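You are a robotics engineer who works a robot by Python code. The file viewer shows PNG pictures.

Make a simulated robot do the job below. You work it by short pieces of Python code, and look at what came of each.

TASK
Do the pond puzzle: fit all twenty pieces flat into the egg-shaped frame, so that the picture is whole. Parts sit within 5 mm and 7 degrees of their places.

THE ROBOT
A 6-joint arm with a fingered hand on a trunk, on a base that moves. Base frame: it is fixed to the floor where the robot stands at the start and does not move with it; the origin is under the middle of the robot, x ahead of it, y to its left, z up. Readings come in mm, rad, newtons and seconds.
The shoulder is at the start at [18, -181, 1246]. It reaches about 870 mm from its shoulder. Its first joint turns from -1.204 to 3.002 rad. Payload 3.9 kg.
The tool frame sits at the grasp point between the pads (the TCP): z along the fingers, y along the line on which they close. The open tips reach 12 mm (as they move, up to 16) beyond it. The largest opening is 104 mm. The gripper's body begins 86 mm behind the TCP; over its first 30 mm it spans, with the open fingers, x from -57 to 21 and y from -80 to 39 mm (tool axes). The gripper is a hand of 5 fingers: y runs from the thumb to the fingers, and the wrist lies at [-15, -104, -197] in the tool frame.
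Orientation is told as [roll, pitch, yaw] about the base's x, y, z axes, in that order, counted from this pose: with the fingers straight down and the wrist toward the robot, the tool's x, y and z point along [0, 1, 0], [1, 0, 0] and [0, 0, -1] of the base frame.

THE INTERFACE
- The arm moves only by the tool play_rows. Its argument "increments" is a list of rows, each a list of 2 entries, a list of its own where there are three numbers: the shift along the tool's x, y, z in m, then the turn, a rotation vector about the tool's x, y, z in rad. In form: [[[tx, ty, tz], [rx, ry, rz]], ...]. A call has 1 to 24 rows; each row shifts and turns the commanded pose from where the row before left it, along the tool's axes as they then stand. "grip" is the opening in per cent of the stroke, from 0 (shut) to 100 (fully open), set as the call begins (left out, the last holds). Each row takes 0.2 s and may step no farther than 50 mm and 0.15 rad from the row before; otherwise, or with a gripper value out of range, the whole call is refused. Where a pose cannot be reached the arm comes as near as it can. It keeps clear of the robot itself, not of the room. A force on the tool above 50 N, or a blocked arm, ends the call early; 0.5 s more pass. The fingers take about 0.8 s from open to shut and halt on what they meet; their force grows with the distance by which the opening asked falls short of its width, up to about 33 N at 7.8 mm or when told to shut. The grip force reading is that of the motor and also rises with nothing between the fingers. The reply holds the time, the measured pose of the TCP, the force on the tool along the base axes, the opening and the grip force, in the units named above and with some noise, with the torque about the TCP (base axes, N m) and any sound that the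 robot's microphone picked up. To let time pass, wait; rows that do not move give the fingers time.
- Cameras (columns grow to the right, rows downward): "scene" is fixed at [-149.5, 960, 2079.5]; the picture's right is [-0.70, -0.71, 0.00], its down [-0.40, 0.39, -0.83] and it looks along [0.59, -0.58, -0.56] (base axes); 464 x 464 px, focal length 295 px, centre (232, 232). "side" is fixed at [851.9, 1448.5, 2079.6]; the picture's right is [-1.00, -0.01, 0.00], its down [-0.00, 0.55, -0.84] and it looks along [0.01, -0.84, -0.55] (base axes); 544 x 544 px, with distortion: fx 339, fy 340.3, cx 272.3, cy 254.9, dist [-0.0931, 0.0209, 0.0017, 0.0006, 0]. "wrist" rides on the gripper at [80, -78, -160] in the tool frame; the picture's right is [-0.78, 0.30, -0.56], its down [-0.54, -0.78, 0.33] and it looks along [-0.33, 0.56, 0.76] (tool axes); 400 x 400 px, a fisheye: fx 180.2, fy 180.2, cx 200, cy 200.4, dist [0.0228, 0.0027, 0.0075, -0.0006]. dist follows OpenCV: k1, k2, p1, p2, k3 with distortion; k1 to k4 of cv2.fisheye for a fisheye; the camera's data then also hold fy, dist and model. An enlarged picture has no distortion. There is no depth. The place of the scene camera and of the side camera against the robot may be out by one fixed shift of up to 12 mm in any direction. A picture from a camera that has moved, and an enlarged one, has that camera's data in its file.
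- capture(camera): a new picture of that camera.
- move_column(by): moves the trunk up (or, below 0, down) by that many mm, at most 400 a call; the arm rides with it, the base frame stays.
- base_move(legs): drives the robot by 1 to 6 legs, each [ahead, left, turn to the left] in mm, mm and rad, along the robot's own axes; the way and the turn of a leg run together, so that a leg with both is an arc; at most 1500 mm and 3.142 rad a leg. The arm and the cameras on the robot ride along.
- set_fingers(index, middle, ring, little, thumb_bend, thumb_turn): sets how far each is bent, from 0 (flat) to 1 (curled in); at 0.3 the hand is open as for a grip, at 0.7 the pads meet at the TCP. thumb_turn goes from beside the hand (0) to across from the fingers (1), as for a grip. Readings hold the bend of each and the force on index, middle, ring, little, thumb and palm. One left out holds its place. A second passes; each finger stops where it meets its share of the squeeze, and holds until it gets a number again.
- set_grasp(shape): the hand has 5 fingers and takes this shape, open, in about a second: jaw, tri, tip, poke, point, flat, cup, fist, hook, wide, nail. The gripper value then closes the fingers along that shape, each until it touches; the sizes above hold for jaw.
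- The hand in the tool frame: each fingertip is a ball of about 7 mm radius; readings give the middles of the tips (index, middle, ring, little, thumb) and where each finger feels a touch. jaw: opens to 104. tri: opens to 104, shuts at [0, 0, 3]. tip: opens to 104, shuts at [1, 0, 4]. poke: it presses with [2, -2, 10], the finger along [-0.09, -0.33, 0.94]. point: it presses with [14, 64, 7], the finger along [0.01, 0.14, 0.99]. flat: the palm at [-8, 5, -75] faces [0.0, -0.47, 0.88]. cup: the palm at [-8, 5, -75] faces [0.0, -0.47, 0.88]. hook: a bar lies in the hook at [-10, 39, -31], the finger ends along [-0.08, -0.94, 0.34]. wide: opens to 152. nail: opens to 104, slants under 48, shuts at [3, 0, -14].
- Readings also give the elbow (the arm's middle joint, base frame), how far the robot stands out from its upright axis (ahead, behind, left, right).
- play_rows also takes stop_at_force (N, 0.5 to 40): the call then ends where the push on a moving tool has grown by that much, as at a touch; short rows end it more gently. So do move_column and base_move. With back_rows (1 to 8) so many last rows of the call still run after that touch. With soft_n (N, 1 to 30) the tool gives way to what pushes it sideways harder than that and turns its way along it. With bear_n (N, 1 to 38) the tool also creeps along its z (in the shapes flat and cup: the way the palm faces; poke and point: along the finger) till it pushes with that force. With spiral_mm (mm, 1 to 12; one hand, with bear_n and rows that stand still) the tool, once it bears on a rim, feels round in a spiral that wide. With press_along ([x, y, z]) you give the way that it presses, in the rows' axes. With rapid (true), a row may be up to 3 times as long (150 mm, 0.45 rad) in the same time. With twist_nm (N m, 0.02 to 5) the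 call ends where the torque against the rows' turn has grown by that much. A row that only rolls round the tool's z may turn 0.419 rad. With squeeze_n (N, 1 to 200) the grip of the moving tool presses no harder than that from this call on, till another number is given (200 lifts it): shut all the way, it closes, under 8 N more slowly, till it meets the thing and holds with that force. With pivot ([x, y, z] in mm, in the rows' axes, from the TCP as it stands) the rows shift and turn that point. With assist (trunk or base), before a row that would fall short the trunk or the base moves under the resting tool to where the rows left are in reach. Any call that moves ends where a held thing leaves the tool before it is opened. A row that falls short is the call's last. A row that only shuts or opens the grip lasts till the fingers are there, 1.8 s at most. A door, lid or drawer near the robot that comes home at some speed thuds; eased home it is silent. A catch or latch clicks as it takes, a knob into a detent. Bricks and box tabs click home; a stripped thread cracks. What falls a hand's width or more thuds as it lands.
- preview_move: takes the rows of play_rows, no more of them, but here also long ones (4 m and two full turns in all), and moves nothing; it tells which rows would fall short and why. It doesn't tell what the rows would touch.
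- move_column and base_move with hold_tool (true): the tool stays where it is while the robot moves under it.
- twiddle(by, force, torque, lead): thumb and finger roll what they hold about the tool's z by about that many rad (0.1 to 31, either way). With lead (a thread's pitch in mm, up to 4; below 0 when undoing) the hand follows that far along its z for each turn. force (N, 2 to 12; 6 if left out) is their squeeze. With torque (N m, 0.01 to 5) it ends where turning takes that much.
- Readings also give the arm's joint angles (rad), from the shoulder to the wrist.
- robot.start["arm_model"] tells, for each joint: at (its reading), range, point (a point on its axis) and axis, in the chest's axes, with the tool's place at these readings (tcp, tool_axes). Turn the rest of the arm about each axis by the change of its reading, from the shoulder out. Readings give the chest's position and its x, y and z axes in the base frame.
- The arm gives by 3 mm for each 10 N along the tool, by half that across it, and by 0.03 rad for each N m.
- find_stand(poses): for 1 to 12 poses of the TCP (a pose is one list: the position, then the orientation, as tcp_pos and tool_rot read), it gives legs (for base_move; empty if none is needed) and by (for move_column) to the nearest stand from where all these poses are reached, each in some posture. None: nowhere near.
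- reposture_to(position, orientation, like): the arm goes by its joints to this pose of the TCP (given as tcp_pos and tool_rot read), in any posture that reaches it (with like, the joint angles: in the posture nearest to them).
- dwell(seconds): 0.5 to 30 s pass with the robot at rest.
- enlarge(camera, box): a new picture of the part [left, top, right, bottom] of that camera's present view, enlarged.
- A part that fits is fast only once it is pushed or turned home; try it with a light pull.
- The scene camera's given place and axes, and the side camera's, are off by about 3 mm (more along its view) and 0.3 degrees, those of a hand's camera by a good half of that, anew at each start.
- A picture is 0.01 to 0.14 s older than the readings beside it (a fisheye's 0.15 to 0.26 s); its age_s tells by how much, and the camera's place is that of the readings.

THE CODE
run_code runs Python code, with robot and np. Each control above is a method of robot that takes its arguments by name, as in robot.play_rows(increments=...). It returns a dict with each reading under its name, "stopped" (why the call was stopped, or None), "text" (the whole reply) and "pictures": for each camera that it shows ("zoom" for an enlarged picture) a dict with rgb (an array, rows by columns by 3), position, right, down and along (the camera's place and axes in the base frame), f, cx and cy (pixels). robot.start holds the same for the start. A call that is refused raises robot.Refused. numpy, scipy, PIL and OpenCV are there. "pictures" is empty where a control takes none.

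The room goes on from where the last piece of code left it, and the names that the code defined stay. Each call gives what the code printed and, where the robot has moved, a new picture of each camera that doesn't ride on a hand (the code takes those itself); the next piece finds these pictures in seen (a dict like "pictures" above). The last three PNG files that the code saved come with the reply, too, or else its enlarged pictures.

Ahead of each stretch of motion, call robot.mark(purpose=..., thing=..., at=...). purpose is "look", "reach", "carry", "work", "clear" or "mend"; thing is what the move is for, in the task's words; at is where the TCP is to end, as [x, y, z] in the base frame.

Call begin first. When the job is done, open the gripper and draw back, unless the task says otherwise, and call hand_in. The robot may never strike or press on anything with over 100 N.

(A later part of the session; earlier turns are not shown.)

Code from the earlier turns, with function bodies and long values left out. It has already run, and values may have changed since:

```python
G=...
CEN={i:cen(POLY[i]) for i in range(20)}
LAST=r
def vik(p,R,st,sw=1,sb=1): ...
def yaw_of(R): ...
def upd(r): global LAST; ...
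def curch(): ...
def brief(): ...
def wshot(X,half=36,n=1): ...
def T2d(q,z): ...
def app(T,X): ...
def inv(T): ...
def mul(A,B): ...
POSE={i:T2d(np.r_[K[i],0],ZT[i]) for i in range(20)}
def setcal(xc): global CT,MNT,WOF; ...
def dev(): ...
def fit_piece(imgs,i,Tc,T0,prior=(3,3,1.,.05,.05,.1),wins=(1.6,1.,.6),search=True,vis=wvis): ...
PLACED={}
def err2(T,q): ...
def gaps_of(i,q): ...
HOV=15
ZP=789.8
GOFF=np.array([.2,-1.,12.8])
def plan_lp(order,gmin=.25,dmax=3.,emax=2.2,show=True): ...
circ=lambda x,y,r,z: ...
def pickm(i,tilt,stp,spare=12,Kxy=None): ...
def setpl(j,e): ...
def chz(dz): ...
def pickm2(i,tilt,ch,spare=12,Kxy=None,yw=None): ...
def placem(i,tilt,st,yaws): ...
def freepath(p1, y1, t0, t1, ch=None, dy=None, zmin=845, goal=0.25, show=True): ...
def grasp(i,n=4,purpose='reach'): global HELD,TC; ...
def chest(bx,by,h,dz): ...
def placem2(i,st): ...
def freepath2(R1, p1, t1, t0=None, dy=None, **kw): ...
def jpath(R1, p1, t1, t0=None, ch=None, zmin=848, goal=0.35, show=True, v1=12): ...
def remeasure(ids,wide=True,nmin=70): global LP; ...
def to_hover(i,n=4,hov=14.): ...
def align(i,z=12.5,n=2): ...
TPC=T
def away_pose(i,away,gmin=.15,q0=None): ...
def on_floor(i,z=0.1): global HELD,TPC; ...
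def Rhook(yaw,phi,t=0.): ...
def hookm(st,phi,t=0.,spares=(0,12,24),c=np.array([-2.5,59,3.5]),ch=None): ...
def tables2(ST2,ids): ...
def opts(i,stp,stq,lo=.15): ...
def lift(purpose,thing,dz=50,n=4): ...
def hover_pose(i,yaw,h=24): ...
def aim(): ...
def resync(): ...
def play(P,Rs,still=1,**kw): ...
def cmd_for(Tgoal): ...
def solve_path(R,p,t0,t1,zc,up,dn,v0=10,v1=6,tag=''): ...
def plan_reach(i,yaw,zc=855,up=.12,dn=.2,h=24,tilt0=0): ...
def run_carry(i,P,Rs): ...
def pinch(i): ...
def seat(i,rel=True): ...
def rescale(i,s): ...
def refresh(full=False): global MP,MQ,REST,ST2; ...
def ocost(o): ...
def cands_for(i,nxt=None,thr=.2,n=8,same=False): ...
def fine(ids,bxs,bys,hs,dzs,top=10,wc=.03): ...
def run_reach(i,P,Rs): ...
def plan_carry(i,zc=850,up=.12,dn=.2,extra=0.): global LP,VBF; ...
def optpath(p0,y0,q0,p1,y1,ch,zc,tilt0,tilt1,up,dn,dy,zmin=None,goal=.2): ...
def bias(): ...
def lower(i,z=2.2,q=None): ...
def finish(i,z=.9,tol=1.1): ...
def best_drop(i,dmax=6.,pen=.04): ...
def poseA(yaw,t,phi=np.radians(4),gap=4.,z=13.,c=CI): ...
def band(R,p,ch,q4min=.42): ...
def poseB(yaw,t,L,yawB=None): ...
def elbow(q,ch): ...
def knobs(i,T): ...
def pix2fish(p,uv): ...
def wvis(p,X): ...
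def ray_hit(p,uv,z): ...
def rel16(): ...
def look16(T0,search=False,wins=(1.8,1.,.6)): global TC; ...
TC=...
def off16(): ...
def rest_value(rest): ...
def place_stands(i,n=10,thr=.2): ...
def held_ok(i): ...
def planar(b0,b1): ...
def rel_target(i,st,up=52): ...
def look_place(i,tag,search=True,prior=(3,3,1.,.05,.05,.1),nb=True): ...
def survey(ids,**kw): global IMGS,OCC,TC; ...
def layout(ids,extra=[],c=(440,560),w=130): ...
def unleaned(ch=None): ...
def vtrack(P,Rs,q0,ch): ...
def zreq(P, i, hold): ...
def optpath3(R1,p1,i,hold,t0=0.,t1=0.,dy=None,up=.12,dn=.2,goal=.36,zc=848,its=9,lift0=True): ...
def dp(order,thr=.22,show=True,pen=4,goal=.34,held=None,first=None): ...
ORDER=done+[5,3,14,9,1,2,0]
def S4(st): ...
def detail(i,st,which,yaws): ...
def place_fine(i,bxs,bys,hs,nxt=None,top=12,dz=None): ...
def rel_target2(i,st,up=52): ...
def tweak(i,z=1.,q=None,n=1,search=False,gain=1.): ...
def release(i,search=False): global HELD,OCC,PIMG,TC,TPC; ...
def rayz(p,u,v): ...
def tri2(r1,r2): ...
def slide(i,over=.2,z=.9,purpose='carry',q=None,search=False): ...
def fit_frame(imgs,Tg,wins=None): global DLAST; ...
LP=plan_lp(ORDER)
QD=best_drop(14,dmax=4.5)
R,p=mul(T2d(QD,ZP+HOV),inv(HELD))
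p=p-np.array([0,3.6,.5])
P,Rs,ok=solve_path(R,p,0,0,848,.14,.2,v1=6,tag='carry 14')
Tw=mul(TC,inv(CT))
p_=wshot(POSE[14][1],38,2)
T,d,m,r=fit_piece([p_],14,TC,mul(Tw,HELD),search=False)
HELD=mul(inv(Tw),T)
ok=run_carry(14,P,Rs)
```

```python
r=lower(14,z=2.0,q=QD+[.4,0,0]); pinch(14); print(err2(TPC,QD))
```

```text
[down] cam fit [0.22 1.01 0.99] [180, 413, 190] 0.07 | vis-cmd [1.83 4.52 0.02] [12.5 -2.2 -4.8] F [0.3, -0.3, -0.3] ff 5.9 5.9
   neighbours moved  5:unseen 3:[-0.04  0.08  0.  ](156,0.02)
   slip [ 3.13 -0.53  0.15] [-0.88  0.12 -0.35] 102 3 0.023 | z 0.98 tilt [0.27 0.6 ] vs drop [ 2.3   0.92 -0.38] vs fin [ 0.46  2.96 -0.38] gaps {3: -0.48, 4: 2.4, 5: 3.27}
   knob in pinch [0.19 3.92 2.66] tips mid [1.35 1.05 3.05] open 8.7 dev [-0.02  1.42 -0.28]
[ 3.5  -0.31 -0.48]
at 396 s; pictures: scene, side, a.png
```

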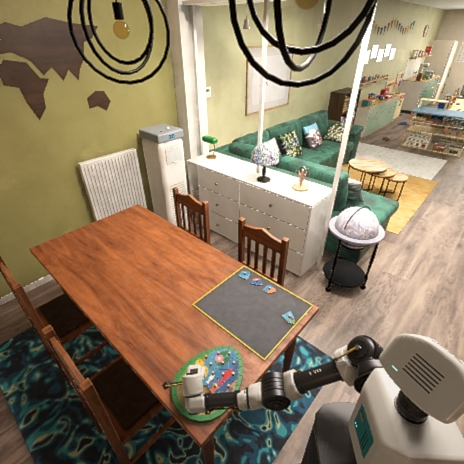

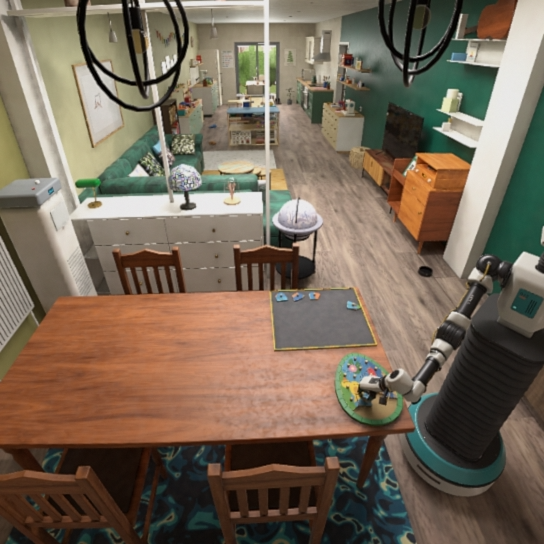

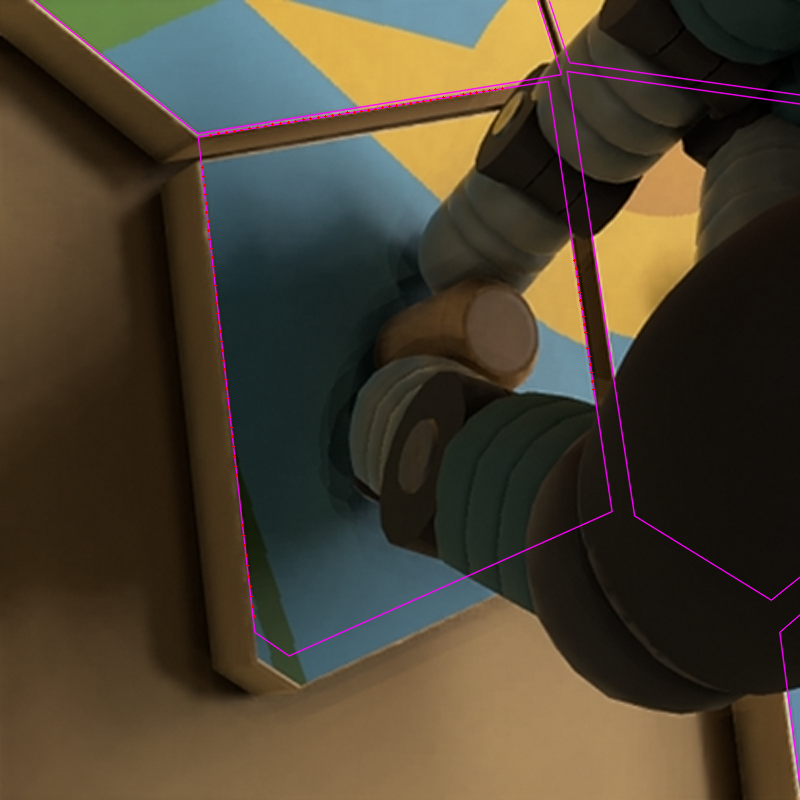

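```python
_fit_piece0=fit_piece
def fit_piece(imgs,i,Tc,T0,prior=(3,3,1.,.05,.05,.1),wins=(1.6,1.,.6),search=True,vis=wvis):
    outs=[_fit_piece0(imgs,i,Tc,T0,prior,wins,s,vis) for s in ([False] if not search else [False,search])]
    sc=[np.sum(np.exp(-(o[3]/.2)**2))-2*np.linalg.norm(o[1][:3]) for o in outs]
    return outs[int(np.argmax(sc))]
Tw=mul(TC,inv(CT)); HELD=mul(inv(Tw),(TPC[0],TPC[1]-[3.13,-.53,.15])); look_place(14,'refit',search=True); pinch(14)
```

```text
[refit] cam fit [0.22 1.02 1.  ] [181, 412, 190] 0.071 | vis-cmd [1.82 4.52 0.03] [12.5 -2.2 -4.8] F [0.3, -0.3, -0.3] ff 5.9 5.9
   neighbours moved  5:unseen 3:[0.01 0.   0.03](194,0.03)
   slip [ 0.07 -0.18  0.08] [ 0.01 -1.18  0.66] 122 5 0.044 | z 0.9 tilt [-0.92  0.58] vs drop [-0.78  1.25  0.25] vs fin [-2.62  3.3   0.25] gaps {3: 2.6, 4: 5.21, 5: 3.03}
   knob in pinch [-1.58  1.16  2.71] tips mid [1.35 1.05 3.05] open 8.7 dev [-0.02  1.42 -0.28]
at 396 s; pictures: a.png
```

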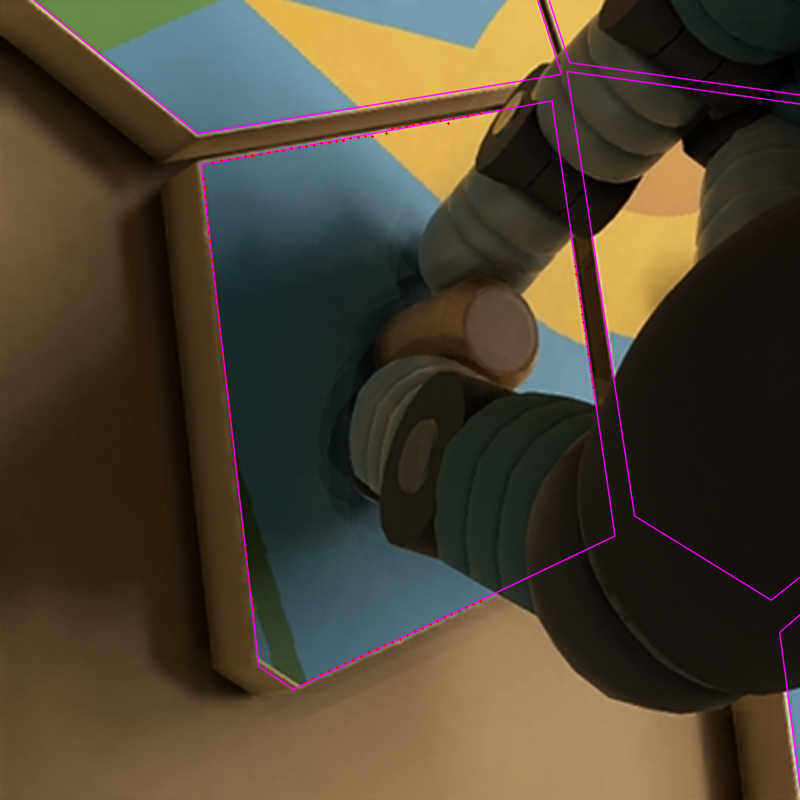

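```python
r=slide(14,z=1.,over=0.1)
```

```text
[slid] cam fit [0.18 1.08 1.53] [233, 517, 241] 0.069 | vis-cmd [1.84 5.15 0.11] [ 7.7 -1.7 -0.6] F [-0.6, -0.1, 1.3] ff 5.2 6.3
   neighbours moved  5:unseen 3:[ 0.05 -0.02 -0.06](156,0.02)
   slip [-0.15  0.1   0.09] [-0.17  1.2  -0.45] 120 5 0.036 | z 1.2 tilt [1.23 0.44] vs drop [ 1.73 -1.42 -0.1 ] vs fin [-0.11  0.63 -0.1 ] gaps {3: 0.3, 4: 2.35, 5: 0.89}
   knob in pinch [-1.45  1.12  2.63] tips mid [1.2  0.5  3.65] open 8.9 dev [ 0.    1.92 -0.68]
at 397 s; pictures: scene, side, a.png
```

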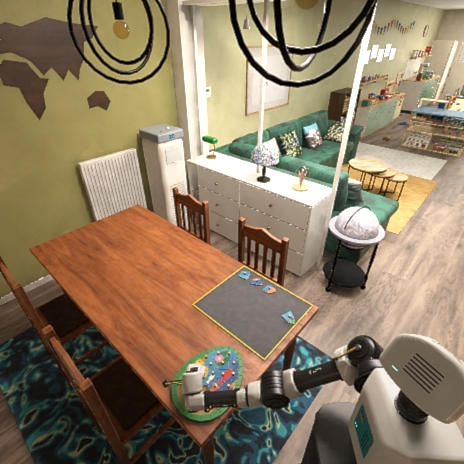

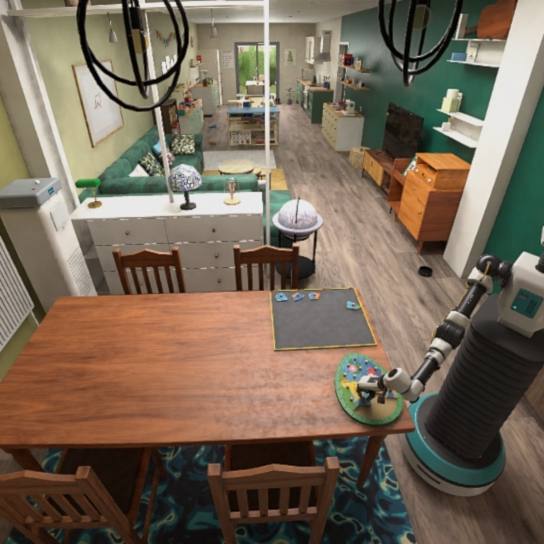

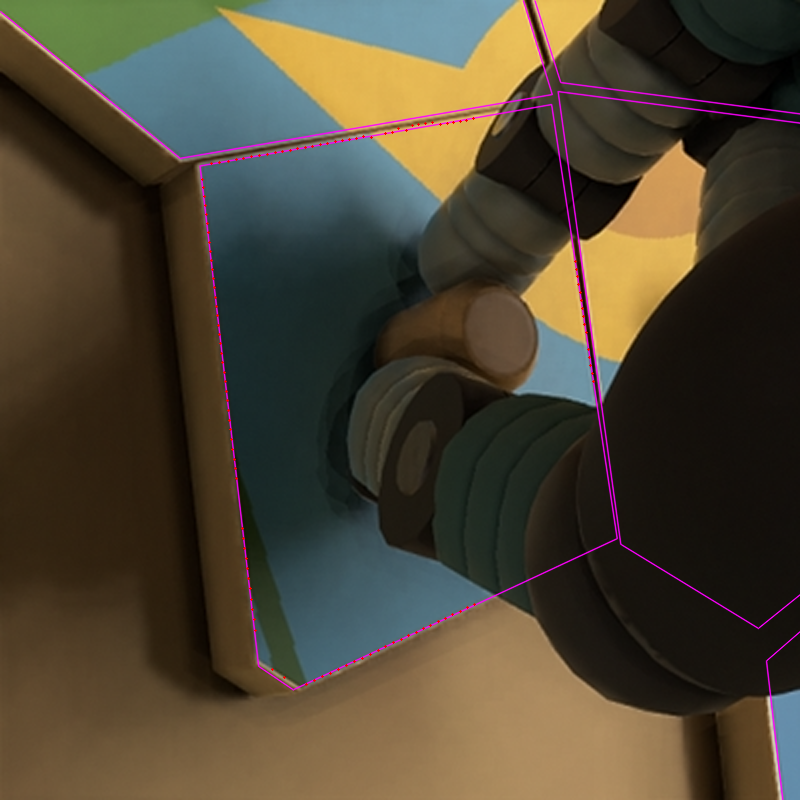

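```python
release(14)
LP=plan_lp(ORDER); REST=[i for i in ORDER if i not in PLACED]
P,Rs,ok=plan_reach(9,np.radians(-122),zc=848,up=.14)
print(ok)
for a,b in zip(P,Rs): print(a.round(0),round(np.degrees(yaw_of(b))))
```

```text
[open] cam fit [-0.86  1.    0.27] [235, 504, 219] 0.061 | vis-cmd [ 2.6   4.45 -0.17] [ 7.8 -2.5 -0.5] F [0.2, -0.1, 0.4] ff 0.0 0.1
   neighbours moved  5:unseen 3:[-0.05 -0.09  0.06](155,0.03)
   slip [-0.81  0.27  1.  ] [-0.24  0.33  0.03] 101 4 0.02 | z 0.72 tilt [0.28 0.23] vs drop [ 1.74 -1.88 -0.17] vs fin [-0.1   0.16 -0.17] gaps {3: 0.28, 4: 2.29, 5: 0.46}
placed 14 vs nominal [ 1.92 -2.83 -0.18] {3: 0.23, 4: 2.03, 5: 0.06}
clearances {9: 1.66, 1: 1.6, 2: 1.6, 0: 1.44} slack 0.0
reach 9 yaw -122 margin [0.22 0.42 0.5  1.9 ] turn -83 80 0 rows 20 len 658.0 q [-0.07  1.06  0.    0.99  0.73 -1.69  2.39] every row is in reach
True
[472. 594. 819.] -39
[479. 580. 835.] -41
[491. 548. 841.] -47
[503. 508. 844.] -53
[513. 465. 846.] -59
[519. 422. 848.] -64
[522. 378. 848.] -70
[522. 335. 848.] -75
[520. 291. 848.] -80
[514. 248. 848.] -85
[505. 205. 848.] -91
[494. 162. 848.] -96
[479. 121. 848.] -101
[462.  82. 848.] -107
[445.  49. 847.] -112
[430.  23. 846.] -116
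[416.   4. 844.] -120
[407.  -9. 841.] -122
[407.  -9. 832.] -122
[407.  -9. 825.] -122
at 398 s; pictures: scene, side, a.png
```

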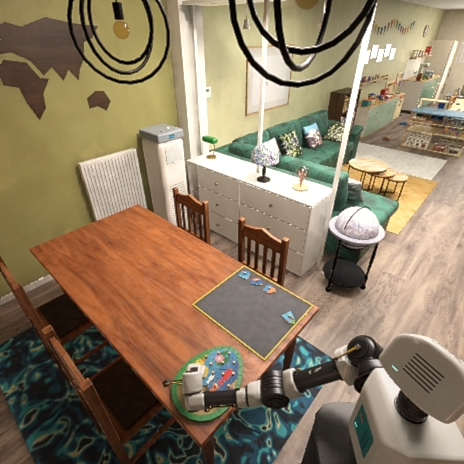

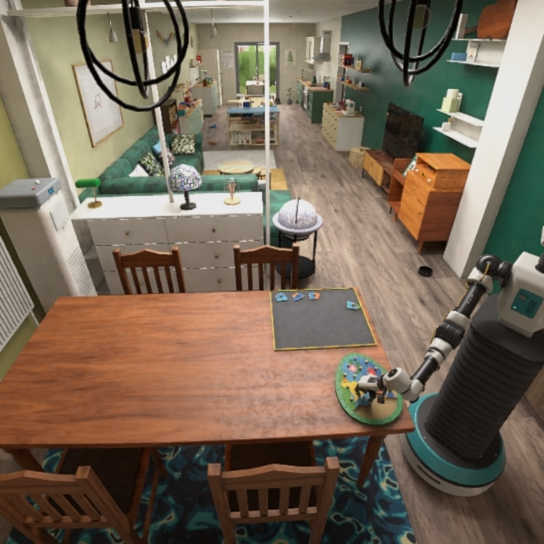

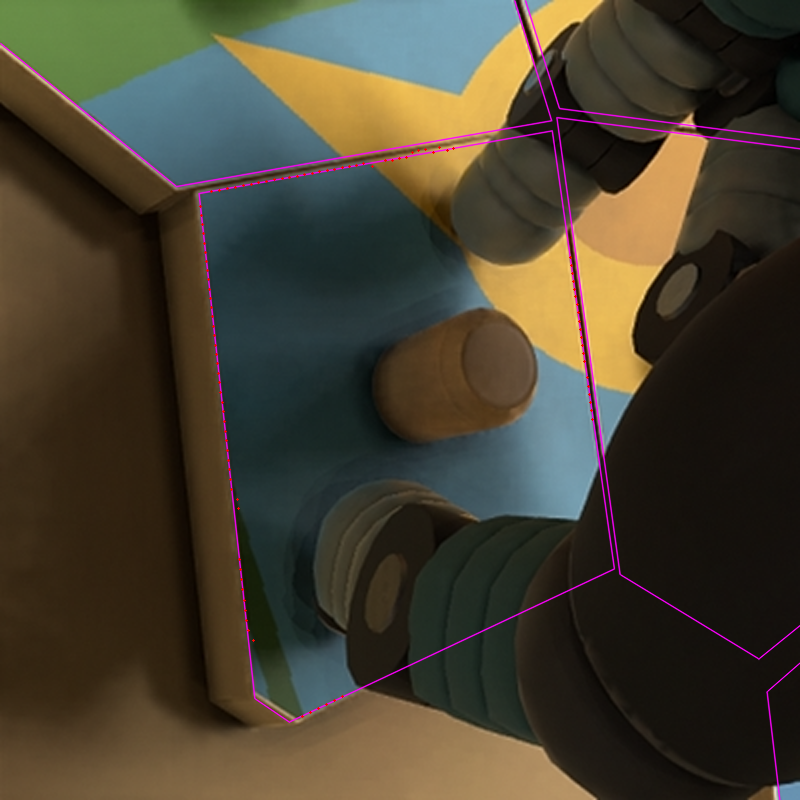

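```python
for j in PLACED: print(j,((PLACED[j]-G[j])*[1,1,57.3]).round(2),end=' | ')
print(); print({j:((LP[j]['fin']-G[j])*[1,1,57.3]).round(2) for j in LP})
sv=dict(PLACED)
for j in range(20): PLACED[j]=G[j]
print({j:gaps_of(j,G[j]) for j in (14,5,3,9,2,0,1,18)})
PLACED.clear(); PLACED.update(sv)
```

```text
11 [-0.38 -0.36 -0.58] | 7 [-0.39 -1.1  -0.48] | 12 [-0.34  0.47 -0.03] | 15 [ 0.13 -0.99  0.13] | 4 [ 0.29 -1.12 -0.38] | 13 [-0.12 -0.72 -0.58] | 19 [ 0.83 -1.32 -0.38] | 17 [-0.18 -0.17 -0.07] | 8 [-0.16 -0.26  0.43] | 10 [-0.67 -0.19 -0.3 ] | 16 [-0.34 -0.74  0.15] | 18 [ 0.16 -1.81 -2.5 ] | 6 [-1.13 -0.39  0.17] | 5 [ 0.85 -1.79 -0.38] | 3 [ 1.07 -1.47 -0.57] | 14 [ 1.92 -2.83 -0.18] | 
{9: array([ 0.82, -1.69, -1.09]), 1: array([ 0.  , -1.11, -0.46]), 2: array([ 0.95, -1.75, -0.43]), 0: array([ 0.36, -0.97, -0.44])}
{14: {0: -0.97, 2: 0.81, 3: 0.89, 4: 3.74, 5: 1.03, 9: 0.97}, 5: {2: 0.76, 3: -0.92, 4: 0.99, 6: 0.85, 14: 1.03, 18: 0.11, 19: 0.6}, 3: {4: 1.01, 5: -0.92, 9: 1.03, 14: 0.89, -1: 0.5}, 9: {0: 0.59, 3: 1.03, 14: 0.97, -1: -0.66}, 2: {0: 0.65, 1: 1.04, 5: 0.76, 6: 1.12, 14: 0.81, 16: 0.73}, 0: {1: 1.07, 2: 0.65, 9: 0.59, 14: -0.97, -1: 0.21}, 1: {0: 1.07, 2: 1.04, 16: 0.7, -1: -0.22}, 18: {5: 0.11, 6: 0.88, 10: 0.75, 13: 1.38, 19: 0.88}}
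at 398 s; pictures: none, as the robot has not moved
```

```python
ok=run_reach(9,P,Rs); print(ok)
```

```text
t 403.7 tcp [407.6, -8.5, 828.4] rot [0.001, 0.004, -2.128] F [0.0, -0.1, -0.5] open 27.1 gf 0.1 ff [0.0, 0.0, 0.1, 0.0, 0.0, 0.0] base [-194.4, 434.2, 0.746] q [-0.15, 1.107, 0.0, 1.084, 0.81, -1.702, 2.461]
dev [ 0.91  0.6   3.46  2.86 -2.97  1.3 ]
[hover 9] ids [9] cam fit [ 0.96  0.76 -0.32] bias [0.08] vis-cmd [1.91 3.54 2.71] knob in tool [-1.37  0.66 40.63] shape change 0.4 scale 1.0031
True
at 404 s; pictures: scene, side, c.png
```

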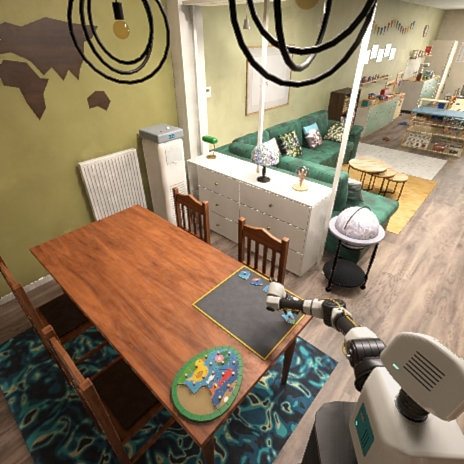

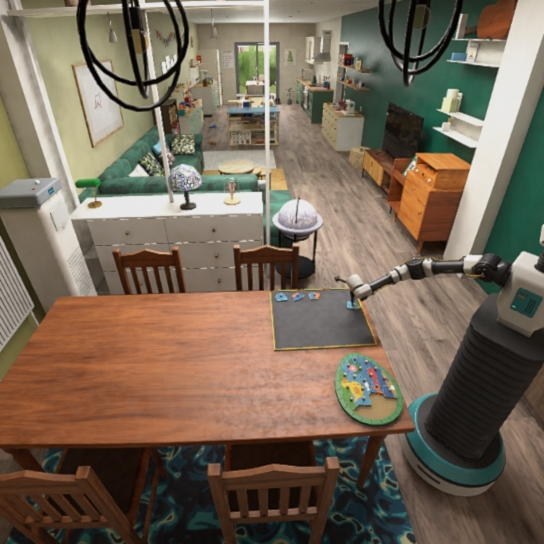

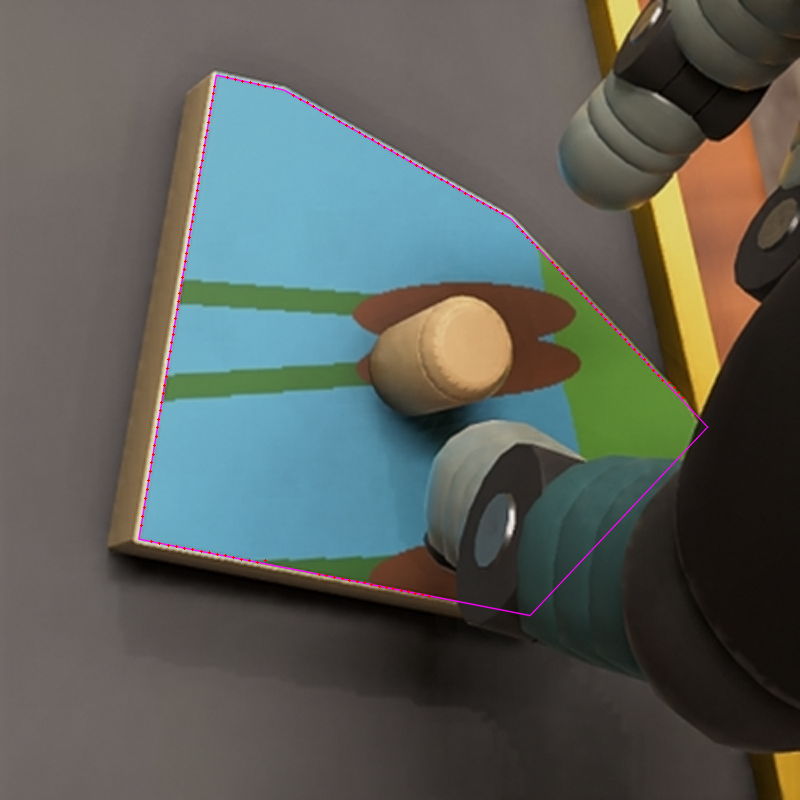

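```python
GOFF[0]=0.2
ok=grasp(9); print(ok); pinch(9); print(LAST['finger forces'])
LP=plan_lp(ORDER); QD=best_drop(9,dmax=6); LP[9]['drop']=QD
R,p=mul(T2d(QD,ZP+HOV),inv(HELD)); p=p-np.array([.8,4.,.5]); print(p,np.degrees(yaw_of(R)),vik(p,R,curch()))
P,Rs,ok=solve_path(R,p,0,0,848,.12,.2,v1=6,tag='carry 9'); print(ok)
for a,b in zip(P,Rs): print(a.round(0),round(np.degrees(yaw_of(b))))
```

```text
before closing: knob off the pinch (across, along, down) [ 0.17 -3.68  0.12] tips [ 0.7 20.6  4.8] [ -0.1 -22.2   2.5]
   before closing: knob off the pinch (across, along, down) [-0.26 -1.36 -2.5 ] tips [ 0.7 20.6  4.8] [ -0.1 -22.2   2.5]
   before closing: knob off the pinch (across, along, down) [-0.2   1.01 -0.75] tips [ 0.7 20.6  4.8] [ -0.1 -22.2   2.5]
t 408.1 tcp [407.8, -4.7, 799.4] rot [0.001, 0.004, -2.128] F [-0.6, -1.0, 0.5] open 5.9 gf 5.7 ff [6.5, 0.1, 0.1, 0.0, 6.2, 0.1] base [-194.4, 434.2, 0.746] q [-0.016, 0.998, 0.0, 0.949, 0.646, -1.679, 2.386]
tips [0.7, 11.7, 3.1] [0.5, -10.8, 3.4] touch [[1.1, 7.2, 4.9], None, None, None, [3.0, -4.9, 2.9]]
   in hand: moved [ 0.2  -2.08 -1.3 ] [ 0.58 -0.38 -0.68] 139 0.007 knob at pinch height [1.26 1.78 4.05]
True
   knob in pinch [1.26 1.78 4.05] tips mid [0.6  0.45 3.25] open 5.9 dev [ 0.59  0.57 -0.1 ]
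[6.5, 0.1, 0.1, 0.0, 6.2, 0.1]
clearances {9: 1.6, 1: 1.6, 2: 1.64, 0: 1.47} slack 0.0
drop [-2.7   0.23  0.99] {3: 3.08, 14: 1.75, -1: 1.76}
[476.41 644.22 817.63] 70.28505989499774 (array([ 0.77,  0.22,  0.  ,  0.83,  0.57, -1.08, -0.73]), array([0.62, 0.95, 0.75, 1.99, 9.  ]))
carry 9 margin [0.29 0.41 0.48 1.23] turn 192 0 0 rows 28 len 681.0 q [ 0.78  0.22  0.    0.82  0.56 -1.09 -0.73] every row is in reach
True
[407.  -5. 814.] -122
[409.   7. 829.] -118
[412.  35. 835.] -110
[414.  63. 839.] -102
[417.  91. 842.] -94
[420. 119. 844.] -85
[423. 146. 845.] -77
[426. 174. 847.] -69
[429. 202. 847.] -61
[432. 230. 848.] -52
[435. 258. 848.] -44
[438. 286. 848.] -36
[441. 314. 848.] -28
[444. 341. 848.] -19
[447. 369. 848.] -11
[450. 397. 848.] -3
[453. 425. 848.] 5
[456. 453. 848.] 14
[459. 481. 848.] 22
[462. 509. 848.] 30
[465. 536. 848.] 38
[468. 564. 847.] 47
[471. 592. 846.] 55
[474. 619. 844.] 63
[476. 639. 841.] 69
[476. 644. 831.] 70
[476. 644. 824.] 70
[476. 644. 818.] 70
at 408 s; pictures: scene, side, b.png
```

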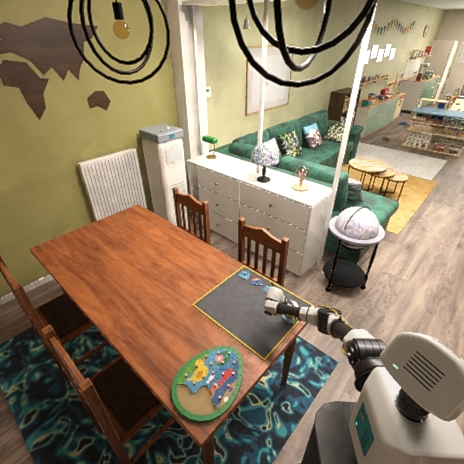

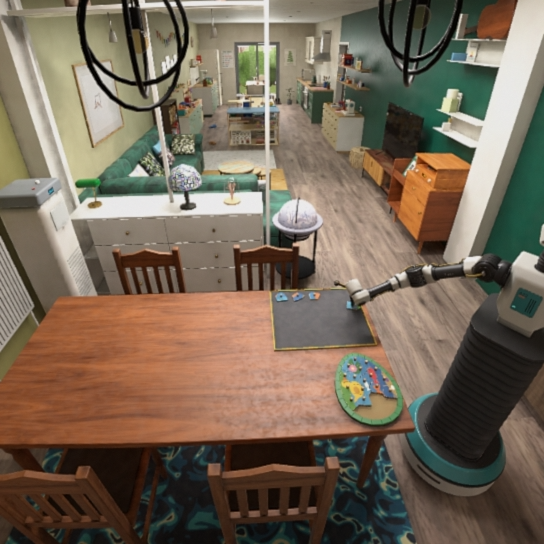

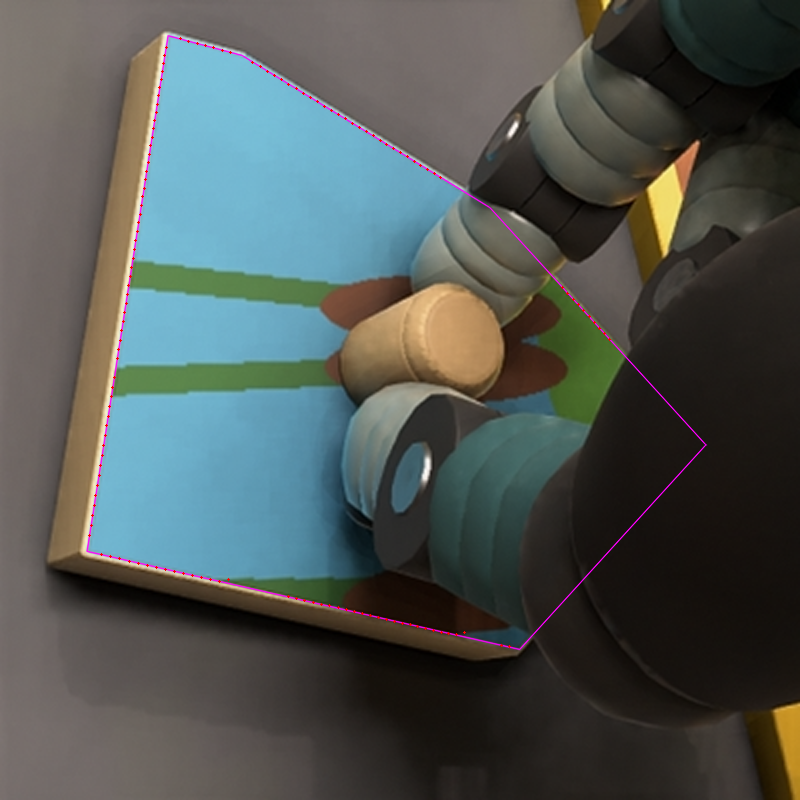

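```python
DLAST=np.array([-.3,1.,.7,0,0,0])
ok=run_carry(9,P,Rs); print(ok,err2(TPC,QD))
```

```text
t 415.7 tcp [475.8, 644.9, 818.5] rot [0.003, -0.008, 1.228] F [0.4, -0.2, -0.8] open 5.3 gf 6.3 ff [6.3, 0.1, 0.0, 0.1, 6.2, 0.1] base [-194.4, 434.2, 0.746] q [0.759, 0.22, 0.0, 0.873, 0.572, -1.105, -0.712]
dev [-0.61  0.68  0.87 -1.41  3.23  1.32]
[hover] cam fit [-0.58  1.49  0.61] [115, 281, 124] 0.053 | vis-cmd [0.47 4.18 0.71] [-0.2  9.8 -1.8] F [0.4, -0.2, -0.8] ff 6.3 6.2
   neighbours moved  11:unseen 7:unseen 12:unseen 15:unseen 4:[0.44 0.1  0.22](184,0.09) 13:unseen 19:unseen 17:unseen 8:unseen 10:unseen 16:unseen 18:unseen 6:unseen 5:none 3:[0.11 0.22 0.05](144,0.05) 14:[-0.06 -0.1   0.1 ](183,0.11)
   slip [-0.48  0.56 -1.1 ] [-0.18  0.29 -1.84] 141 5 0.008 | z 14.12 tilt [0.85 0.17] vs drop [-1.5   0.85 -1.47] vs fin [-3.7   1.04 -0.88] gaps {3: 3.01, 14: 1.71, -1: -0.01}
   knob in pinch [1.86 2.18 5.16] tips mid [0.8  0.7  2.75] open 5.3 dev [-0.61  0.68  0.87]
True [-0.91  0.76 -1.95]
at 416 s; pictures: scene, side, a.png
```

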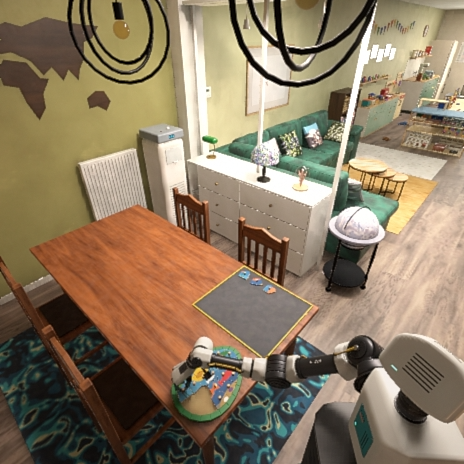

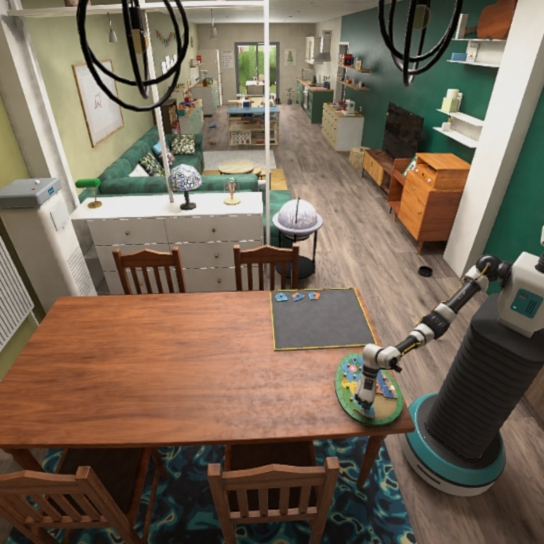

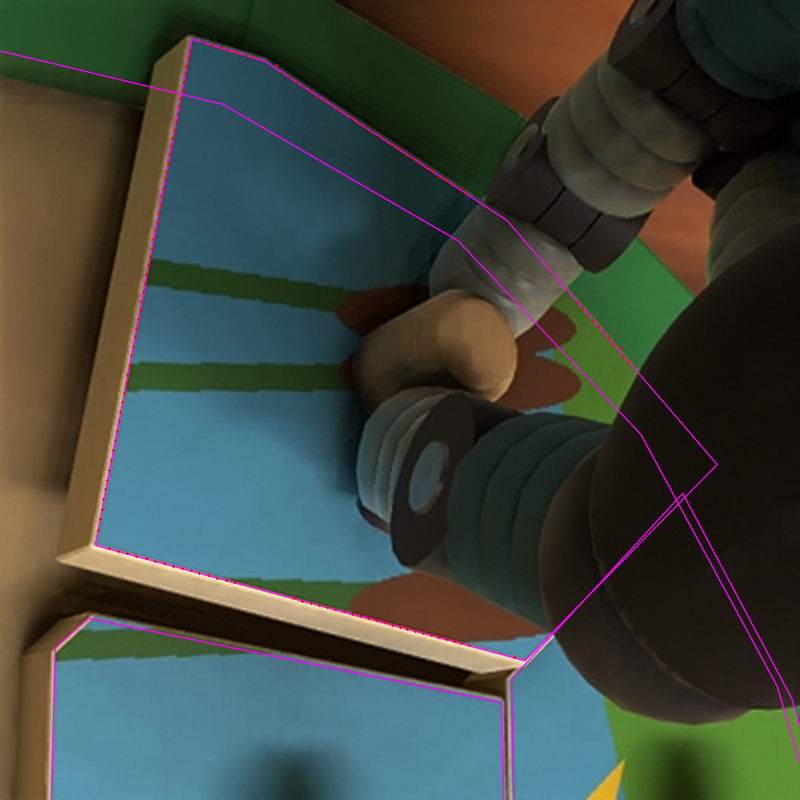

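```python
QD=best_drop(9,dmax=6); LP[9]['drop']=QD
r=align(9,z=12.5,n=2); print(err2(TPC,QD),dev())
```

```text
drop [-2.91  0.26  1.16] {3: 3.07, 14: 1.82, -1: 1.83}
[aligned] cam fit [0.16 0.5  0.23] [82, 227, 90] 0.039 | vis-cmd [0.85 3.51 0.43] [-0.5  9.3 -5.7] F [-0.2, 0.5, -0.3] ff 6.3 6.2
   slip [-0.1  -0.18  0.36] [-0.03  0.02 -0.01] 140 5 0.011 | z 12.58 tilt [-0.01  0.03] vs drop [ 0.29 -0.84 -0.24] vs fin [-2.61 -0.59  0.93] gaps {3: 2.21, 14: 0.91, -1: 2.21}
   knob in pinch [1.9  1.99 4.8 ] open 5.3 [0.7, 11.7, 3.1] [0.9, -10.3, 2.4] [[1.7, 7.0, 4.7], None, None, None, [2.4, -5.3, 2.8]]
[ 0.29 -0.84 -0.24] [-0.91  1.05  0.78  4.06  0.34 -1.46]
at 417 s; pictures: scene, side, a.png
```

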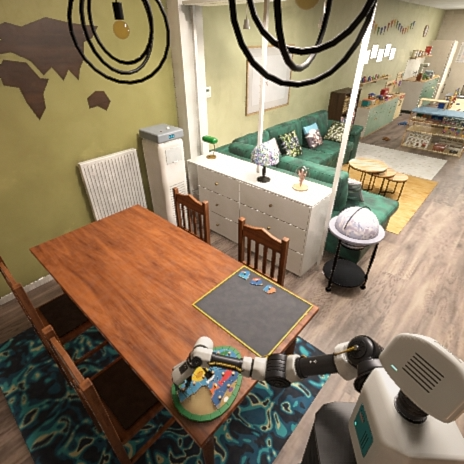

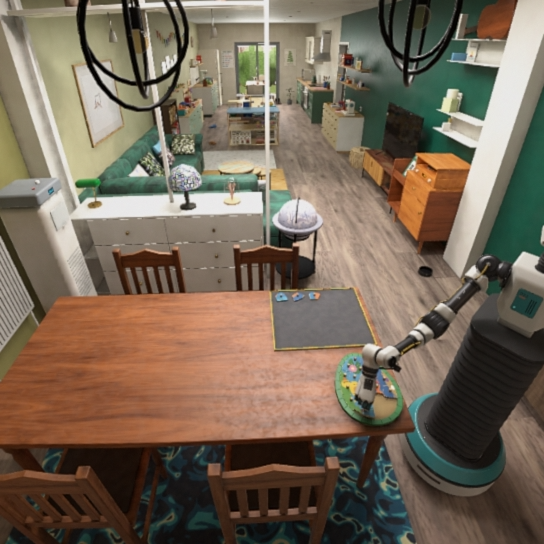

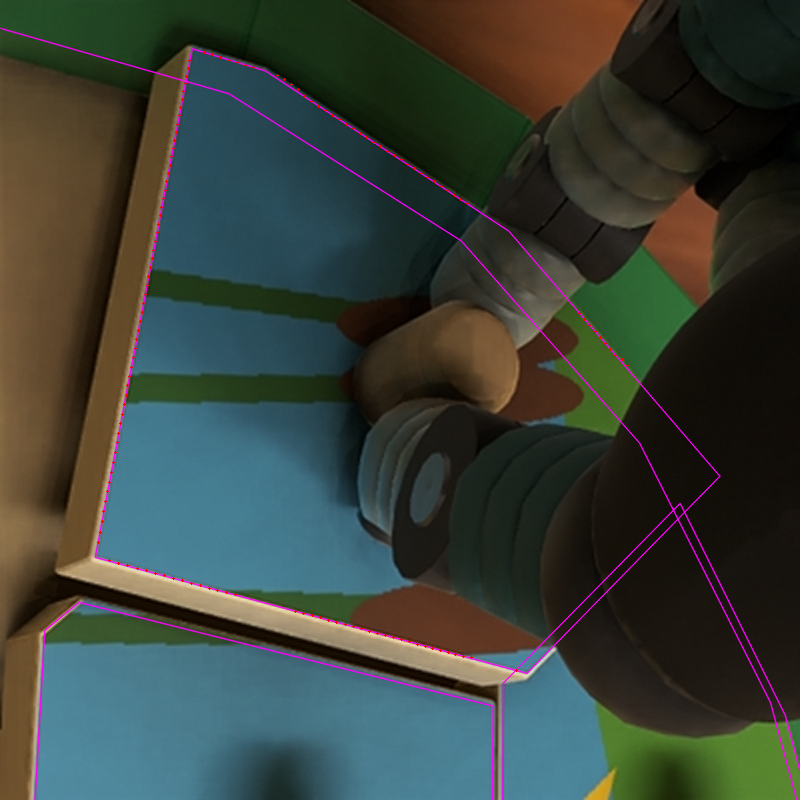

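```python
r=lower(9,z=1.8,q=QD+[0,-.1,0]); pinch(9); print(err2(TPC,QD))
```

```text
[down] cam fit [-1.66  0.21 -0.54] [83, 225, 86] 0.048 | vis-cmd [1.13 3.75 0.47] [5.3 4.9 0.8] F [0.0, 0.4, -0.2] ff 6.4 6.3
   neighbours moved  3:[-0.13  0.13  0.12](144,0.06) 14:[-0.26  0.14  0.04](186,0.06)
   slip [ 0.03  0.1  -0.19] [ 0.05  0.05 -0.01] 137 5 0.007 | z 1.66 tilt [-0.2  -0.39] vs drop [-0.17  0.29  0.75] vs fin [-2.37  0.31  1.52] gaps {3: 2.85, 14: 1.89, -1: 1.17}
   knob in pinch [1.89 2.08 4.98] tips mid [0.8  0.7  2.75] open 5.0 dev [1.07 1.51 1.86]
[0.35 0.31 0.36]
at 418 s; pictures: scene, side, a.png
```

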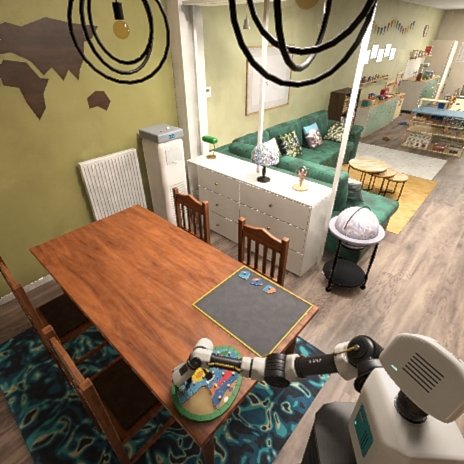

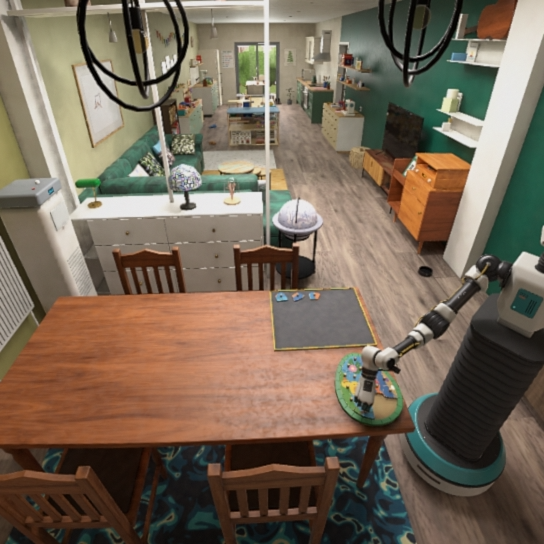

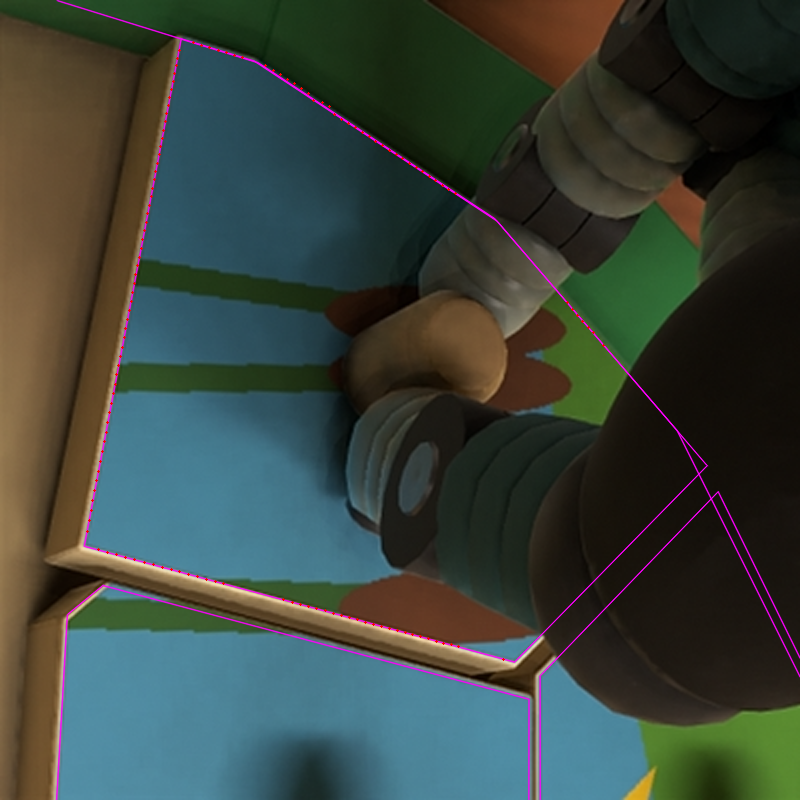

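```python
print(((LP[9]['fin']-G[9])*[1,1,57.3]).round(2)); r=slide(9,z=.8,over=0.3)
```

```text
[ 0.45 -1.63 -1.28]
[slid] cam fit [-1.59  0.21 -0.07] [91, 217, 92] 0.048 | vis-cmd [0.46 3.72 0.12] [ 1.5  8.8 -3.3] F [-0.2, 0.3, 0.2] ff 6.6 6.4
   neighbours moved  3:[ 0.01 -0.28 -0.19](140,0.03) 14:[ 0.12 -0.03 -0.1 ](185,0.09)
   slip [ 0.52 -0.5  -0.31] [-0.97  0.08  0.17] 138 5 0.011 | z 0.13 tilt [0.31 1.19] vs drop [ 2.23 -0.61 -0.77] vs fin [ 0.03 -0.53 -0.06] gaps {3: 0.12, 14: 0.94, -1: 0.58}
   knob in pinch [1.28 1.92 5.3 ] tips mid [0.55 1.15 3.95] open 3.5 dev [0.43 1.5  1.  ]
at 419 s; pictures: scene, side, a.png
```

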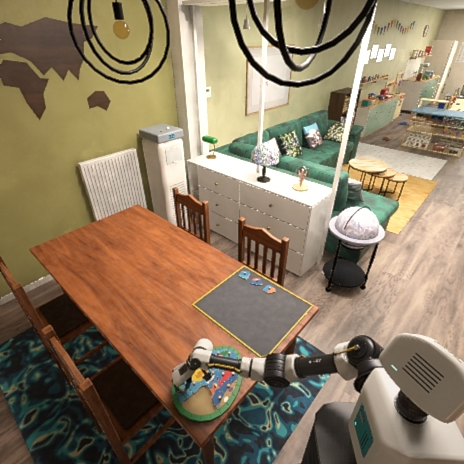

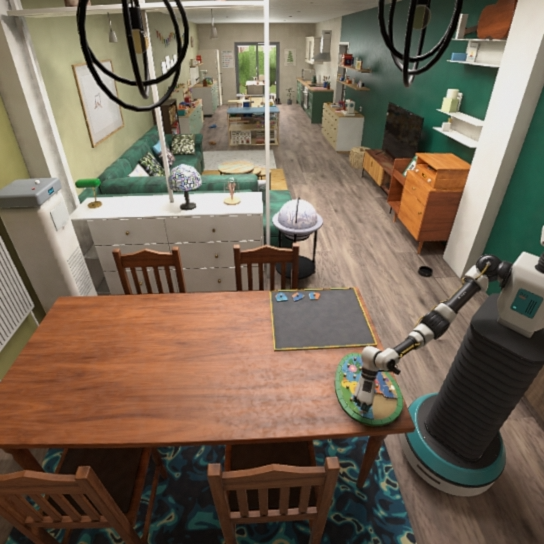

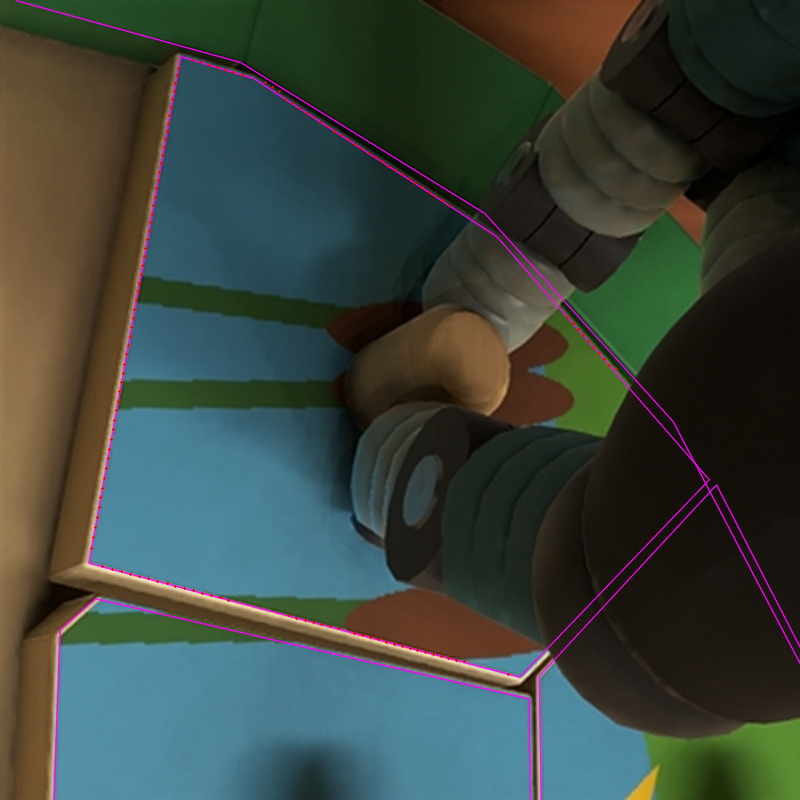

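```python
release(9)
LP=plan_lp(ORDER); REST=[i for i in ORDER if i not in PLACED]
done=[i for i in ORDER if i in PLACED]
for o in [(1,2,0),(2,1,0),(1,0,2),(0,1,2),(2,0,1),(0,2,1)]:
    plan_lp(done+list(o)); dp(list(o),thr=.24); print()
LP=plan_lp(ORDER)
```

```text
[open] cam fit [-1.46  0.38  0.18] [84, 213, 81] 0.047 | vis-cmd [1.04 3.69 0.26] [ 1.8  7.3 -3.2] F [0.2, -0.3, -0.2] ff 0.1 0.0
   neighbours moved  3:[-0.01  0.04 -0.01](126,0.02) 14:[-0.01 -0.08 -0.07](148,0.03)
   slip [-0.74  0.15 -1.27] [0.48 0.41 0.08] 123 5 0.007 | z -1.13 tilt [ 0.33 -0.5 ] vs drop [ 2.05 -0.42 -0.64] vs fin [-0.15 -0.36  0.02] gaps {3: 0.34, 14: 1.19, -1: 0.58}
placed 9 vs nominal [ 0.03 -2.55 -1.5 ] {3: 0.13, 14: 0.64, -1: 1.26}
clearances {1: 1.6, 2: 1.6, 0: 1.24} slack 0.0
clearances {1: 1.6, 2: 1.6, 0: 1.24} slack 0.0
1 (  30   50  50   26) (  30   50  66   26) 0.26 yaw 70 93 rug 69 71
2          =           (  90  150  66   26) 0.26 yaw 150 150 rug 71 137
0          =           (  90  300  90   26) 0.26 yaw -80 178 rug 137 117
total 7.70030677318573

clearances {2: 1.91, 1: 1.47, 0: 1.25} slack 0.0
2 (   0  100  50   26) (   0  100  58   26) 0.29 yaw 90 90 rug 42 45
1          =           ( -90  150  74   26) 0.35 yaw -50 -27 rug 45 -48
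0 (  90  100  66   26) (  90  300  90   26) 0.35 yaw -80 178 rug 134 117
total 8.611064553260803

clearances {1: 1.6, 0: 1.24, 2: 1.5} slack 0.0
1 (  60   50  50   26) (  60   50  74   26) 0.3 yaw 80 103 rug 99 96
0          =           (  60  350  90   26) 0.25 yaw -70 -172 rug 96 90
2 (  60  150  50   26) (   0  200  50   26) 0.33 yaw 130 130 rug 105 48
total 9.87336677312851

clearances {0: 1.59, 1: 1.24, 2: 1.56} slack 0.0
0 (  90  100  66   26) (  90  300  90   26) 0.35 yaw -80 178 rug 134 117
1 (  60   50  50   26) (-120  200  50   26) 0.32 yaw 80 103 rug 99 -72
2          =           (-180  350  50   26) 0.32 yaw -50 -50 rug -72 -123
total 10.037729024887085

clearances {2: 1.8, 0: 1.38, 1: 1.24} slack 0.0
2 (  60  100  50   26) (  90  100  66   26) 0.34 yaw 140 140 rug 102 134
0          =           (  30  300  90   26) 0.34 yaw -80 178 rug 134 57
1 (   0  200  58   26) (-180  300  58   26) 0.28 yaw -70 -47 rug 51 -123
total 9.22520101070404

clearances {0: 1.59, 2: 1.56, 1: 1.24} slack 0.0
0 (  90  100  66   26) (  60  300  90   26) 0.35 yaw -80 178 rug 134 87
2 (  60  150  50   26) (   0  200  50   26) 0.33 yaw 130 130 rug 105 48
1          =           (-150  200  66   26) 0.34 yaw -50 -27 rug 48 -100
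total 9.603245854377747

clearances {1: 1.6, 2: 1.6, 0: 1.24} slack 0.0
at 420 s; pictures: scene, side, a.png
```

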